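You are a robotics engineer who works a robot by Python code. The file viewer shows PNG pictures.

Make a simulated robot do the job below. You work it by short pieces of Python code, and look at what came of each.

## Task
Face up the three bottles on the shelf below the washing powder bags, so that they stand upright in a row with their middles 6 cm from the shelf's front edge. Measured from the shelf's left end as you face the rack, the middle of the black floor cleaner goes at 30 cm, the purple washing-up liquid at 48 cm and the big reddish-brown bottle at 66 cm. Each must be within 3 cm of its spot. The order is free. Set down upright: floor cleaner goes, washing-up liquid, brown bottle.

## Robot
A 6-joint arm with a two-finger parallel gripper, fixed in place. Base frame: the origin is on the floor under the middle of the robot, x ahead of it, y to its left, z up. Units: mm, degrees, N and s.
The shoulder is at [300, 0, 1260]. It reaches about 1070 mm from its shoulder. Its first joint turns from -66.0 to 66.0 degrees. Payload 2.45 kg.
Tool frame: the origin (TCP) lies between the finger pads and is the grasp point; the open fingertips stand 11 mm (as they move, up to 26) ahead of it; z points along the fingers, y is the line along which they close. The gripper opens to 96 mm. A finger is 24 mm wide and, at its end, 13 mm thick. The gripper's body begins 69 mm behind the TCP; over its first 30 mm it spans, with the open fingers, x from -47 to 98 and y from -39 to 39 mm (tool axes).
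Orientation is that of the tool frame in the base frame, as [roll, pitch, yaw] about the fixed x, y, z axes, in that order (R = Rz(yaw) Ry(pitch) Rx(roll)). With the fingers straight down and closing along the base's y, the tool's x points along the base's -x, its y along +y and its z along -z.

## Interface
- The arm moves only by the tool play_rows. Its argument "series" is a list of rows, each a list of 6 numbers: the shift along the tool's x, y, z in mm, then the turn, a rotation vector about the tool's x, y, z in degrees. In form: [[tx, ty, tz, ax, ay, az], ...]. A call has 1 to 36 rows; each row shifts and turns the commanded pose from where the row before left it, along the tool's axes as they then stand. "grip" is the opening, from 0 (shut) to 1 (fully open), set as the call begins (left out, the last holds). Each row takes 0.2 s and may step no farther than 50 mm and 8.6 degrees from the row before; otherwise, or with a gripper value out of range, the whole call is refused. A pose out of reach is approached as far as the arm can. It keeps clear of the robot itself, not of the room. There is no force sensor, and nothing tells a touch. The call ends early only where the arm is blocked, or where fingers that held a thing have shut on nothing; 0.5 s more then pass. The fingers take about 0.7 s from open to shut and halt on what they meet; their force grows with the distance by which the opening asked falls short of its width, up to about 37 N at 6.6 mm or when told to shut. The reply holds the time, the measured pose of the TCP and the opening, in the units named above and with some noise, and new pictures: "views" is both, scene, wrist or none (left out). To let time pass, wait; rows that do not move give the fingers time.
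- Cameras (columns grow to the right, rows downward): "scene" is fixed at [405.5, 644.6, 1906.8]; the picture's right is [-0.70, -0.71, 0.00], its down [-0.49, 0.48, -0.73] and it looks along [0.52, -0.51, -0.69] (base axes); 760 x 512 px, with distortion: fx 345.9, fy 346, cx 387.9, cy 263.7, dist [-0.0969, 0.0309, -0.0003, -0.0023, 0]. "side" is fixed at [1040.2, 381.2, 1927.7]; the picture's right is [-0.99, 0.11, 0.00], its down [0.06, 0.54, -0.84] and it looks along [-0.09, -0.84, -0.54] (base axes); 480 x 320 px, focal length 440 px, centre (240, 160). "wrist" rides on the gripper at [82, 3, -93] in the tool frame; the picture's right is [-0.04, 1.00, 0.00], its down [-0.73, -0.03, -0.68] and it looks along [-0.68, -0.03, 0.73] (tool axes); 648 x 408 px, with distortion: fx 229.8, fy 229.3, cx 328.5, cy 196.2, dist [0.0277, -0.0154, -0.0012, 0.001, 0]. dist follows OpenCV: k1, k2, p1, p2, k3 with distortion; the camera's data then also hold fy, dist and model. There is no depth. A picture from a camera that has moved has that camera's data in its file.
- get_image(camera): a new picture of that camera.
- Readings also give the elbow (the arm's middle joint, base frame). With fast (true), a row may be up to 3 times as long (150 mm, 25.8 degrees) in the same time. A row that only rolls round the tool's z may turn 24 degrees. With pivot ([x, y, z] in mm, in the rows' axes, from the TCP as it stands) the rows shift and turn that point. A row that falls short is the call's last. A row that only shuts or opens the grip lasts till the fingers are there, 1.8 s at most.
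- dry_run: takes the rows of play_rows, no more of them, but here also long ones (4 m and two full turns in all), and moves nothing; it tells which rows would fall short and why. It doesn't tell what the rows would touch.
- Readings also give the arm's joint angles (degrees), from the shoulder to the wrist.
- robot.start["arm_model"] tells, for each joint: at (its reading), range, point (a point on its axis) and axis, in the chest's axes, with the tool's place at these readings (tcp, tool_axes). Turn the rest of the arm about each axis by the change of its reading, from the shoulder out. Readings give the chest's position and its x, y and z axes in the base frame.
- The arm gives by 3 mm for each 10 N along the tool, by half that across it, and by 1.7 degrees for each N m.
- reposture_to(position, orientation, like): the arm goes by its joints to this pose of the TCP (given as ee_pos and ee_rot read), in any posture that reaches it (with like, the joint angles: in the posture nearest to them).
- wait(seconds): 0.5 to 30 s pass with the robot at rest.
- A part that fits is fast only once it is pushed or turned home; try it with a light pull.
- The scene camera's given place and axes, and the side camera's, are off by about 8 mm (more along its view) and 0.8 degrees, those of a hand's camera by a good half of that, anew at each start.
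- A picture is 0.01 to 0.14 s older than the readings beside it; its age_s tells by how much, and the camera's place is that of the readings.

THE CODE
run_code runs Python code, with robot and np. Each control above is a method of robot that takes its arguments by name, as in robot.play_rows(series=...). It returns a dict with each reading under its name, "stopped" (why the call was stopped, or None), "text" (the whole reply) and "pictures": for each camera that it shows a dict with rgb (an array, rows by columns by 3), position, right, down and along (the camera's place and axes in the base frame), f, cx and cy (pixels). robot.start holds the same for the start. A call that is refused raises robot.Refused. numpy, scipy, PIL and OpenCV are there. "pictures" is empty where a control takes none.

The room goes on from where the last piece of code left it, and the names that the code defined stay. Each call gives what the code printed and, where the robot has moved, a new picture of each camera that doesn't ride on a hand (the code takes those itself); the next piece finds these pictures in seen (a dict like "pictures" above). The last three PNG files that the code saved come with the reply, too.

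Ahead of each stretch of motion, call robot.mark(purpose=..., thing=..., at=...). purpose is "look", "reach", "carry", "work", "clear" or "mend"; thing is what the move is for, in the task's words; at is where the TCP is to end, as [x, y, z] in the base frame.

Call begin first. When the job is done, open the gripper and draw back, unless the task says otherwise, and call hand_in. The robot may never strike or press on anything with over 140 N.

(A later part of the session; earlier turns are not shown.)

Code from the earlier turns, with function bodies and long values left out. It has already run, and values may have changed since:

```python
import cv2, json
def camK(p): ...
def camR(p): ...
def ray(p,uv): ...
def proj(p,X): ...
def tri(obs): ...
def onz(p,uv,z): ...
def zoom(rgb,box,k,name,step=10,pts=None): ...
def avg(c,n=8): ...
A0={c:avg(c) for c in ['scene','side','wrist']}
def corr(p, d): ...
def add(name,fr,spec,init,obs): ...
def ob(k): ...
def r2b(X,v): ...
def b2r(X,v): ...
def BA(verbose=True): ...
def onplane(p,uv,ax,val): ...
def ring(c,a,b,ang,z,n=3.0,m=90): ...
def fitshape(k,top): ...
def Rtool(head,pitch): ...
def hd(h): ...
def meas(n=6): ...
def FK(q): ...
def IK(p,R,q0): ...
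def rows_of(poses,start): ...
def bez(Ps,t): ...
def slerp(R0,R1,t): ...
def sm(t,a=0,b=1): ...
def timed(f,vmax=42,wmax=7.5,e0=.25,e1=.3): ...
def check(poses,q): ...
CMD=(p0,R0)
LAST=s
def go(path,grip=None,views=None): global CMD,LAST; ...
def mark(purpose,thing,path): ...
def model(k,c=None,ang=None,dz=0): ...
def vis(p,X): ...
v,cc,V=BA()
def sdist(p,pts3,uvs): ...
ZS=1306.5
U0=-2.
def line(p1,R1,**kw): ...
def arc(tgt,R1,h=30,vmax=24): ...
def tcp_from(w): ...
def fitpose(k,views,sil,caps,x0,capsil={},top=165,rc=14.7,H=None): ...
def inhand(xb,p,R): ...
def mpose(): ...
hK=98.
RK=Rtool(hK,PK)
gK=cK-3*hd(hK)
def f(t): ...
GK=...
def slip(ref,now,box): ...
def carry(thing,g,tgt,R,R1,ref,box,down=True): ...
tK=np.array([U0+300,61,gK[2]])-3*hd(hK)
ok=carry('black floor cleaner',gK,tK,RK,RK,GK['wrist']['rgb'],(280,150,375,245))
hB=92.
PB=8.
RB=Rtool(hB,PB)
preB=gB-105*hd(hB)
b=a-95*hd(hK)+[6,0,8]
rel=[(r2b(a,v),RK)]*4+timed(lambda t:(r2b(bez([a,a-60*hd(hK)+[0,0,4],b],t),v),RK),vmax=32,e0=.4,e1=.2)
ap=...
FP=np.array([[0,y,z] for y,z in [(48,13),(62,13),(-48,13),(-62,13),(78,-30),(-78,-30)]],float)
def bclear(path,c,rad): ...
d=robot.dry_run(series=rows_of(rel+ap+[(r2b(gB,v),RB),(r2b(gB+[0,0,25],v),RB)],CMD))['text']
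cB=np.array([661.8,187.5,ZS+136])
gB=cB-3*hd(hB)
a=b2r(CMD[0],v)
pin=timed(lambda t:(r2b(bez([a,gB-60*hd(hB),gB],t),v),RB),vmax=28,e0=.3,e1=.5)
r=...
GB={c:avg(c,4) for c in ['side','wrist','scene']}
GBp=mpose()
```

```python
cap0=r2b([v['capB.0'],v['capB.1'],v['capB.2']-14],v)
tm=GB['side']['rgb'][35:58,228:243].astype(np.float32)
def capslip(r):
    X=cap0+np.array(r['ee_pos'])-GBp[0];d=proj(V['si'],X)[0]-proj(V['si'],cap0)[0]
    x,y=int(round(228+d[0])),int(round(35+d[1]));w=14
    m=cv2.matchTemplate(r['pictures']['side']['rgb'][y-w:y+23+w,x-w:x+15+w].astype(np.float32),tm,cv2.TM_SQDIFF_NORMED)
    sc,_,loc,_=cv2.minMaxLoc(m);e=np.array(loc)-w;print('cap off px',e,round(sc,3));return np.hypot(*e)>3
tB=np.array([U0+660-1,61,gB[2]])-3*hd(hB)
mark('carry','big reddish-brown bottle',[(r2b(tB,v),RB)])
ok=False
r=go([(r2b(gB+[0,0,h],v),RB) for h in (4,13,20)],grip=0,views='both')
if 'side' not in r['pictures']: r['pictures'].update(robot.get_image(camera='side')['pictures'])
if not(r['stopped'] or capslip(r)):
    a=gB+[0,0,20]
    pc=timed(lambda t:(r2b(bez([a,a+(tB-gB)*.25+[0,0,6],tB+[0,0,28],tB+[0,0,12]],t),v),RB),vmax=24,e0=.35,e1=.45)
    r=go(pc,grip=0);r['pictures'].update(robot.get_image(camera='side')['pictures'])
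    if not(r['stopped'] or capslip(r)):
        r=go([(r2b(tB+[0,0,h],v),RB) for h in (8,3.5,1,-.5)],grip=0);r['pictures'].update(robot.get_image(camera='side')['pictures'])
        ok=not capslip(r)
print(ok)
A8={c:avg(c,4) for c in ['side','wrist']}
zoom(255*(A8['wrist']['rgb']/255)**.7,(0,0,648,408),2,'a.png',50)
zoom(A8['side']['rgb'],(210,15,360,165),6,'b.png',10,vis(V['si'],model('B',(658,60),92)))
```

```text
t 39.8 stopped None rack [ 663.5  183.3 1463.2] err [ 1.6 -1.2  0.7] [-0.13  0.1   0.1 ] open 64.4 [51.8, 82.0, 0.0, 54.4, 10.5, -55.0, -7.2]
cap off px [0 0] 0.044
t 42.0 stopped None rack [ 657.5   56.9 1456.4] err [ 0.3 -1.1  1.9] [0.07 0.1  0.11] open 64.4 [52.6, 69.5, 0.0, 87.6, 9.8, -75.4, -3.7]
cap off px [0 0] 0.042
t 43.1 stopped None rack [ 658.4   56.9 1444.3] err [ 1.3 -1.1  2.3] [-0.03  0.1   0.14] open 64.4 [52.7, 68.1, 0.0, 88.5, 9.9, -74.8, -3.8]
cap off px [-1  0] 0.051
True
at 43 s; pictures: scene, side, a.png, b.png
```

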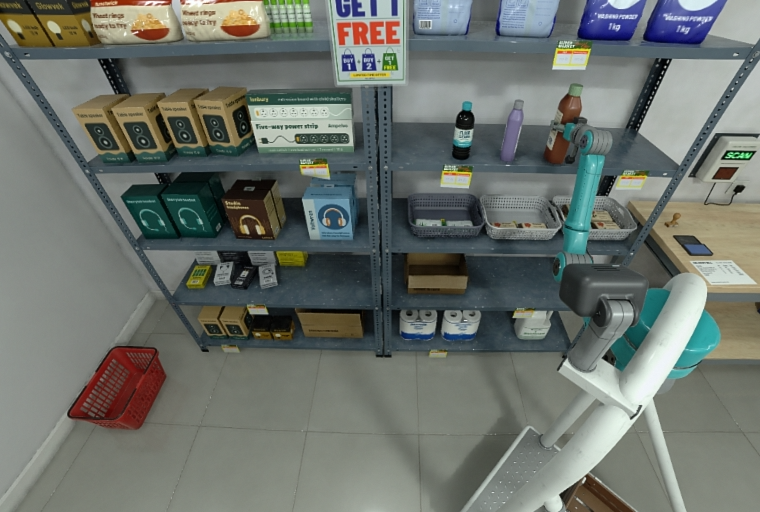

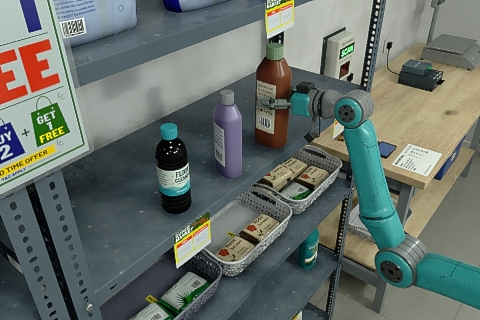

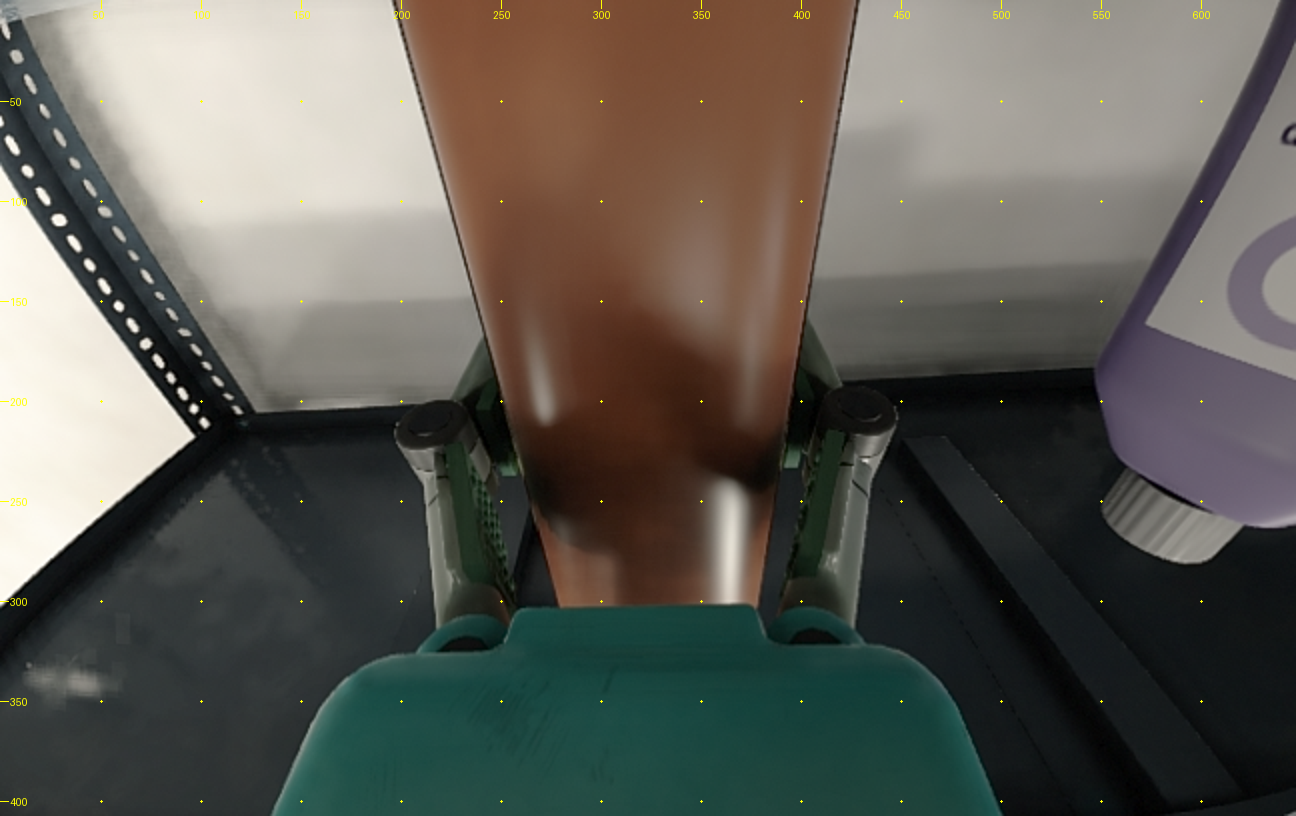

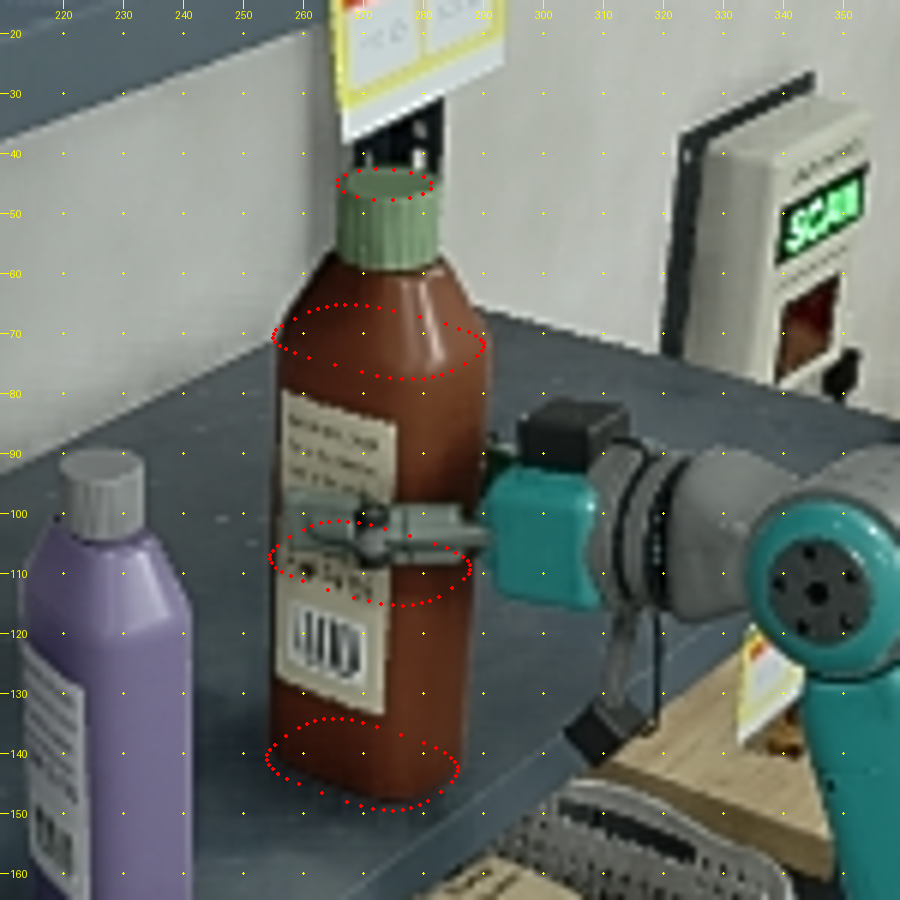

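```python
a=b2r(CMD[0],v);b=a-190*hd(hB)
rel=[CMD]*4+timed(lambda t:(r2b(a+(b-a)*t,v),RB),vmax=36,e0=.4,e1=.35)
d=robot.dry_run(series=rows_of(rel,CMD))['text'];print(d)
if 'would fall short' not in d:
    mark('clear','big reddish-brown bottle',rel)
    r=go(rel,grip=1)
A9={c:avg(c,6) for c in ['scene','side','wrist']}
mdl=np.vstack([model('K',(298,60)),model('P',(478,60),64),model('B',(658,60),92)])
zoom(A9['side']['rgb'],(140,30,320,225),6,'a.png',10,vis(V['si'],mdl))
zoom(A9['scene']['rgb'],(435,70,605,180),8,'b.png',10,vis(V['sc'],mdl))
df=np.abs(A9['scene']['rgb']-A0['scene']['rgb']*A9['scene']['rgb'].mean()/A0['scene']['rgb'].mean())*4
zoom(df,(0,0,760,512),2,'c.png',100)
```

```text
every row is in reach
t 46.9 stopped None rack [ 664.9 -132.8 1444.2] err [ 1.2 -0.9  2.2] [-0.03 -0.    0.14] open 95.9 [56.8, 61.2, 0.0, 120.7, 13.8, -99.9, 0.6]
at 47 s; pictures: scene, side, a.png, b.png, c.png
```

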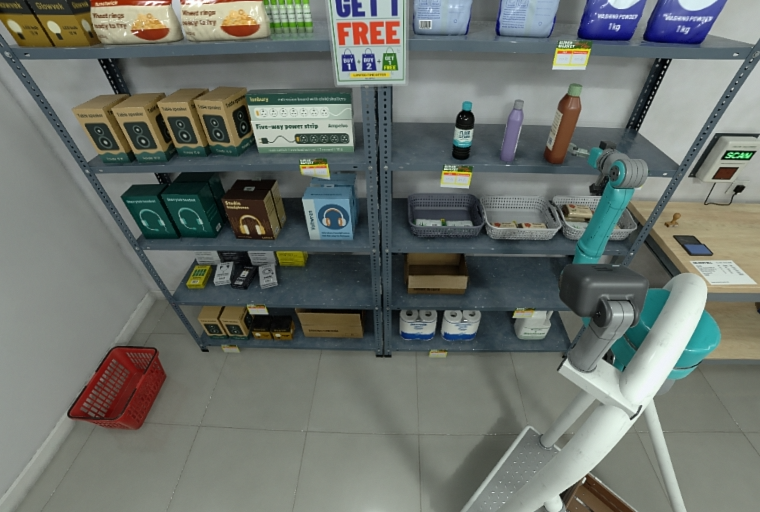

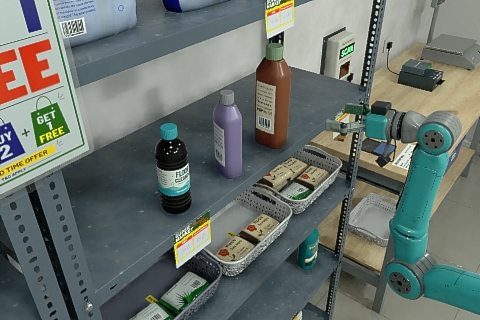

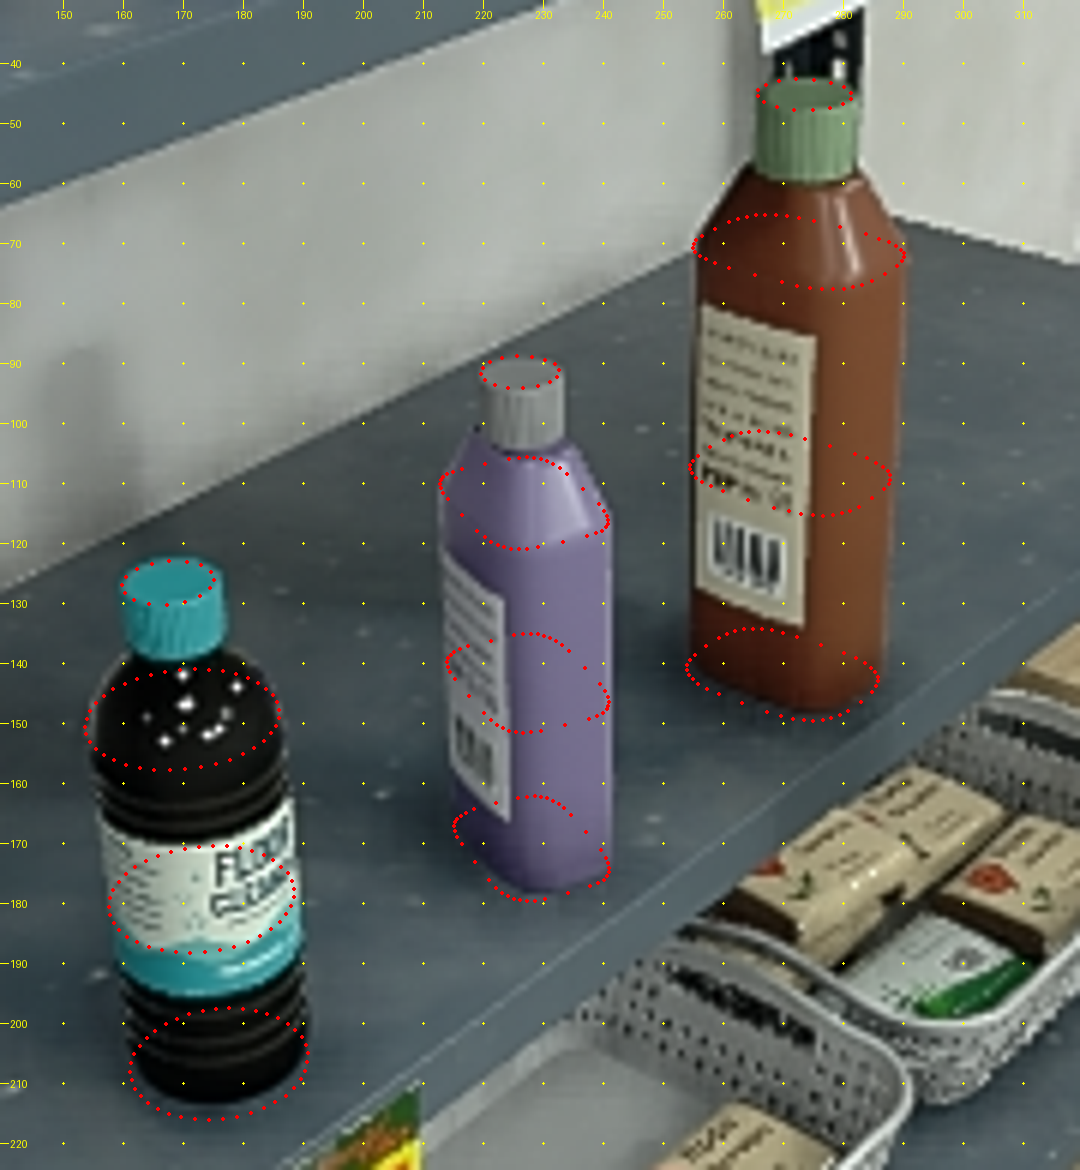

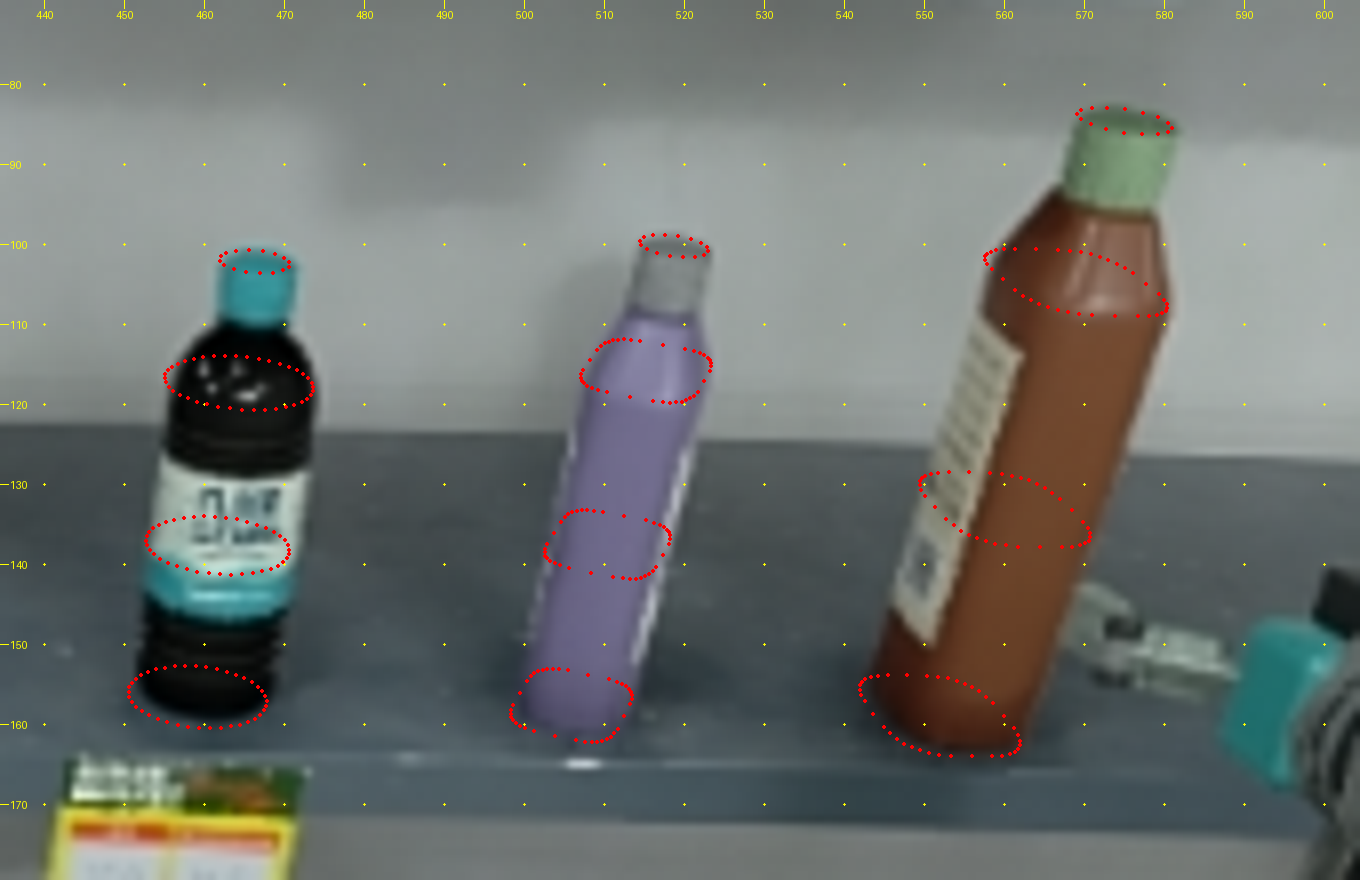

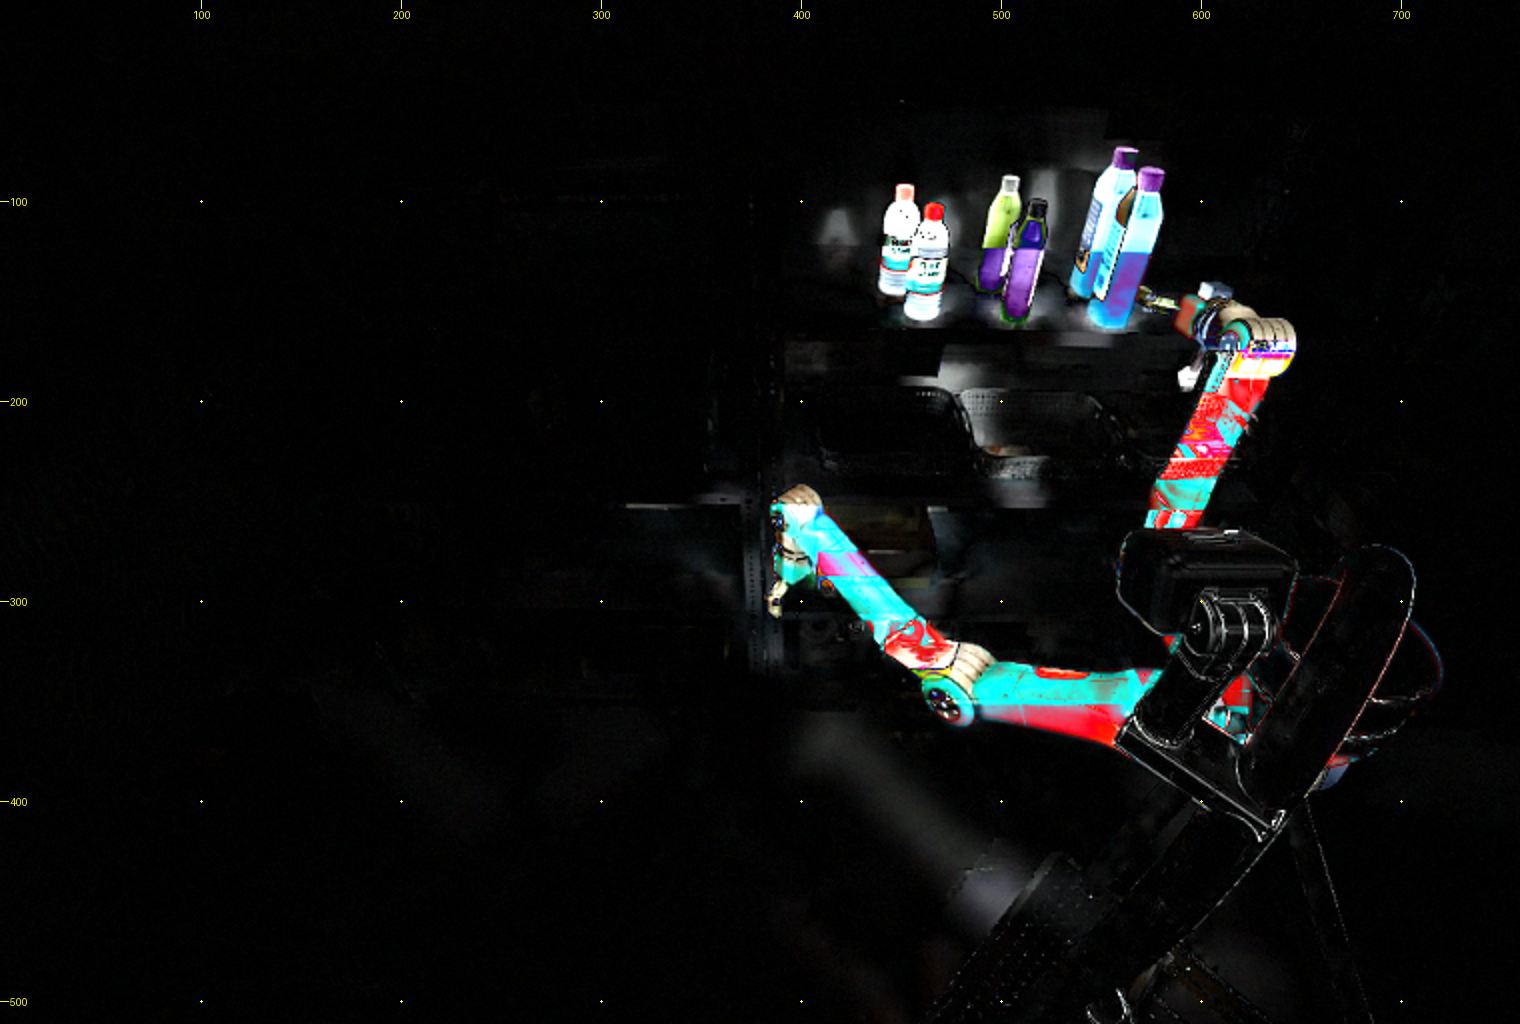

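```python
for k,a,b in [('black',(466.8,102.0),(168.0,125.7)),('purple',(518.8,100.1),(226.3,91.5)),('brown',(575.3,84.4),(274.1,44.9))]:
    X,e=tri([(V['sc'],a),(V['si'],b)]);print(k,(b2r(X,v)-[U0,0,ZS]).round(1),e)
```

```text
black [301.8  60.5 203.2] [0.3, 0.3]
purple [479.8  59.4 214.2] [0.2, 0.2]
brown [659.8  58.3 272.8] [0.1, 0.1]
at 47 s; pictures: none, as the robot has not moved
```

Request:
hand_in()

```text
Handed in.
```

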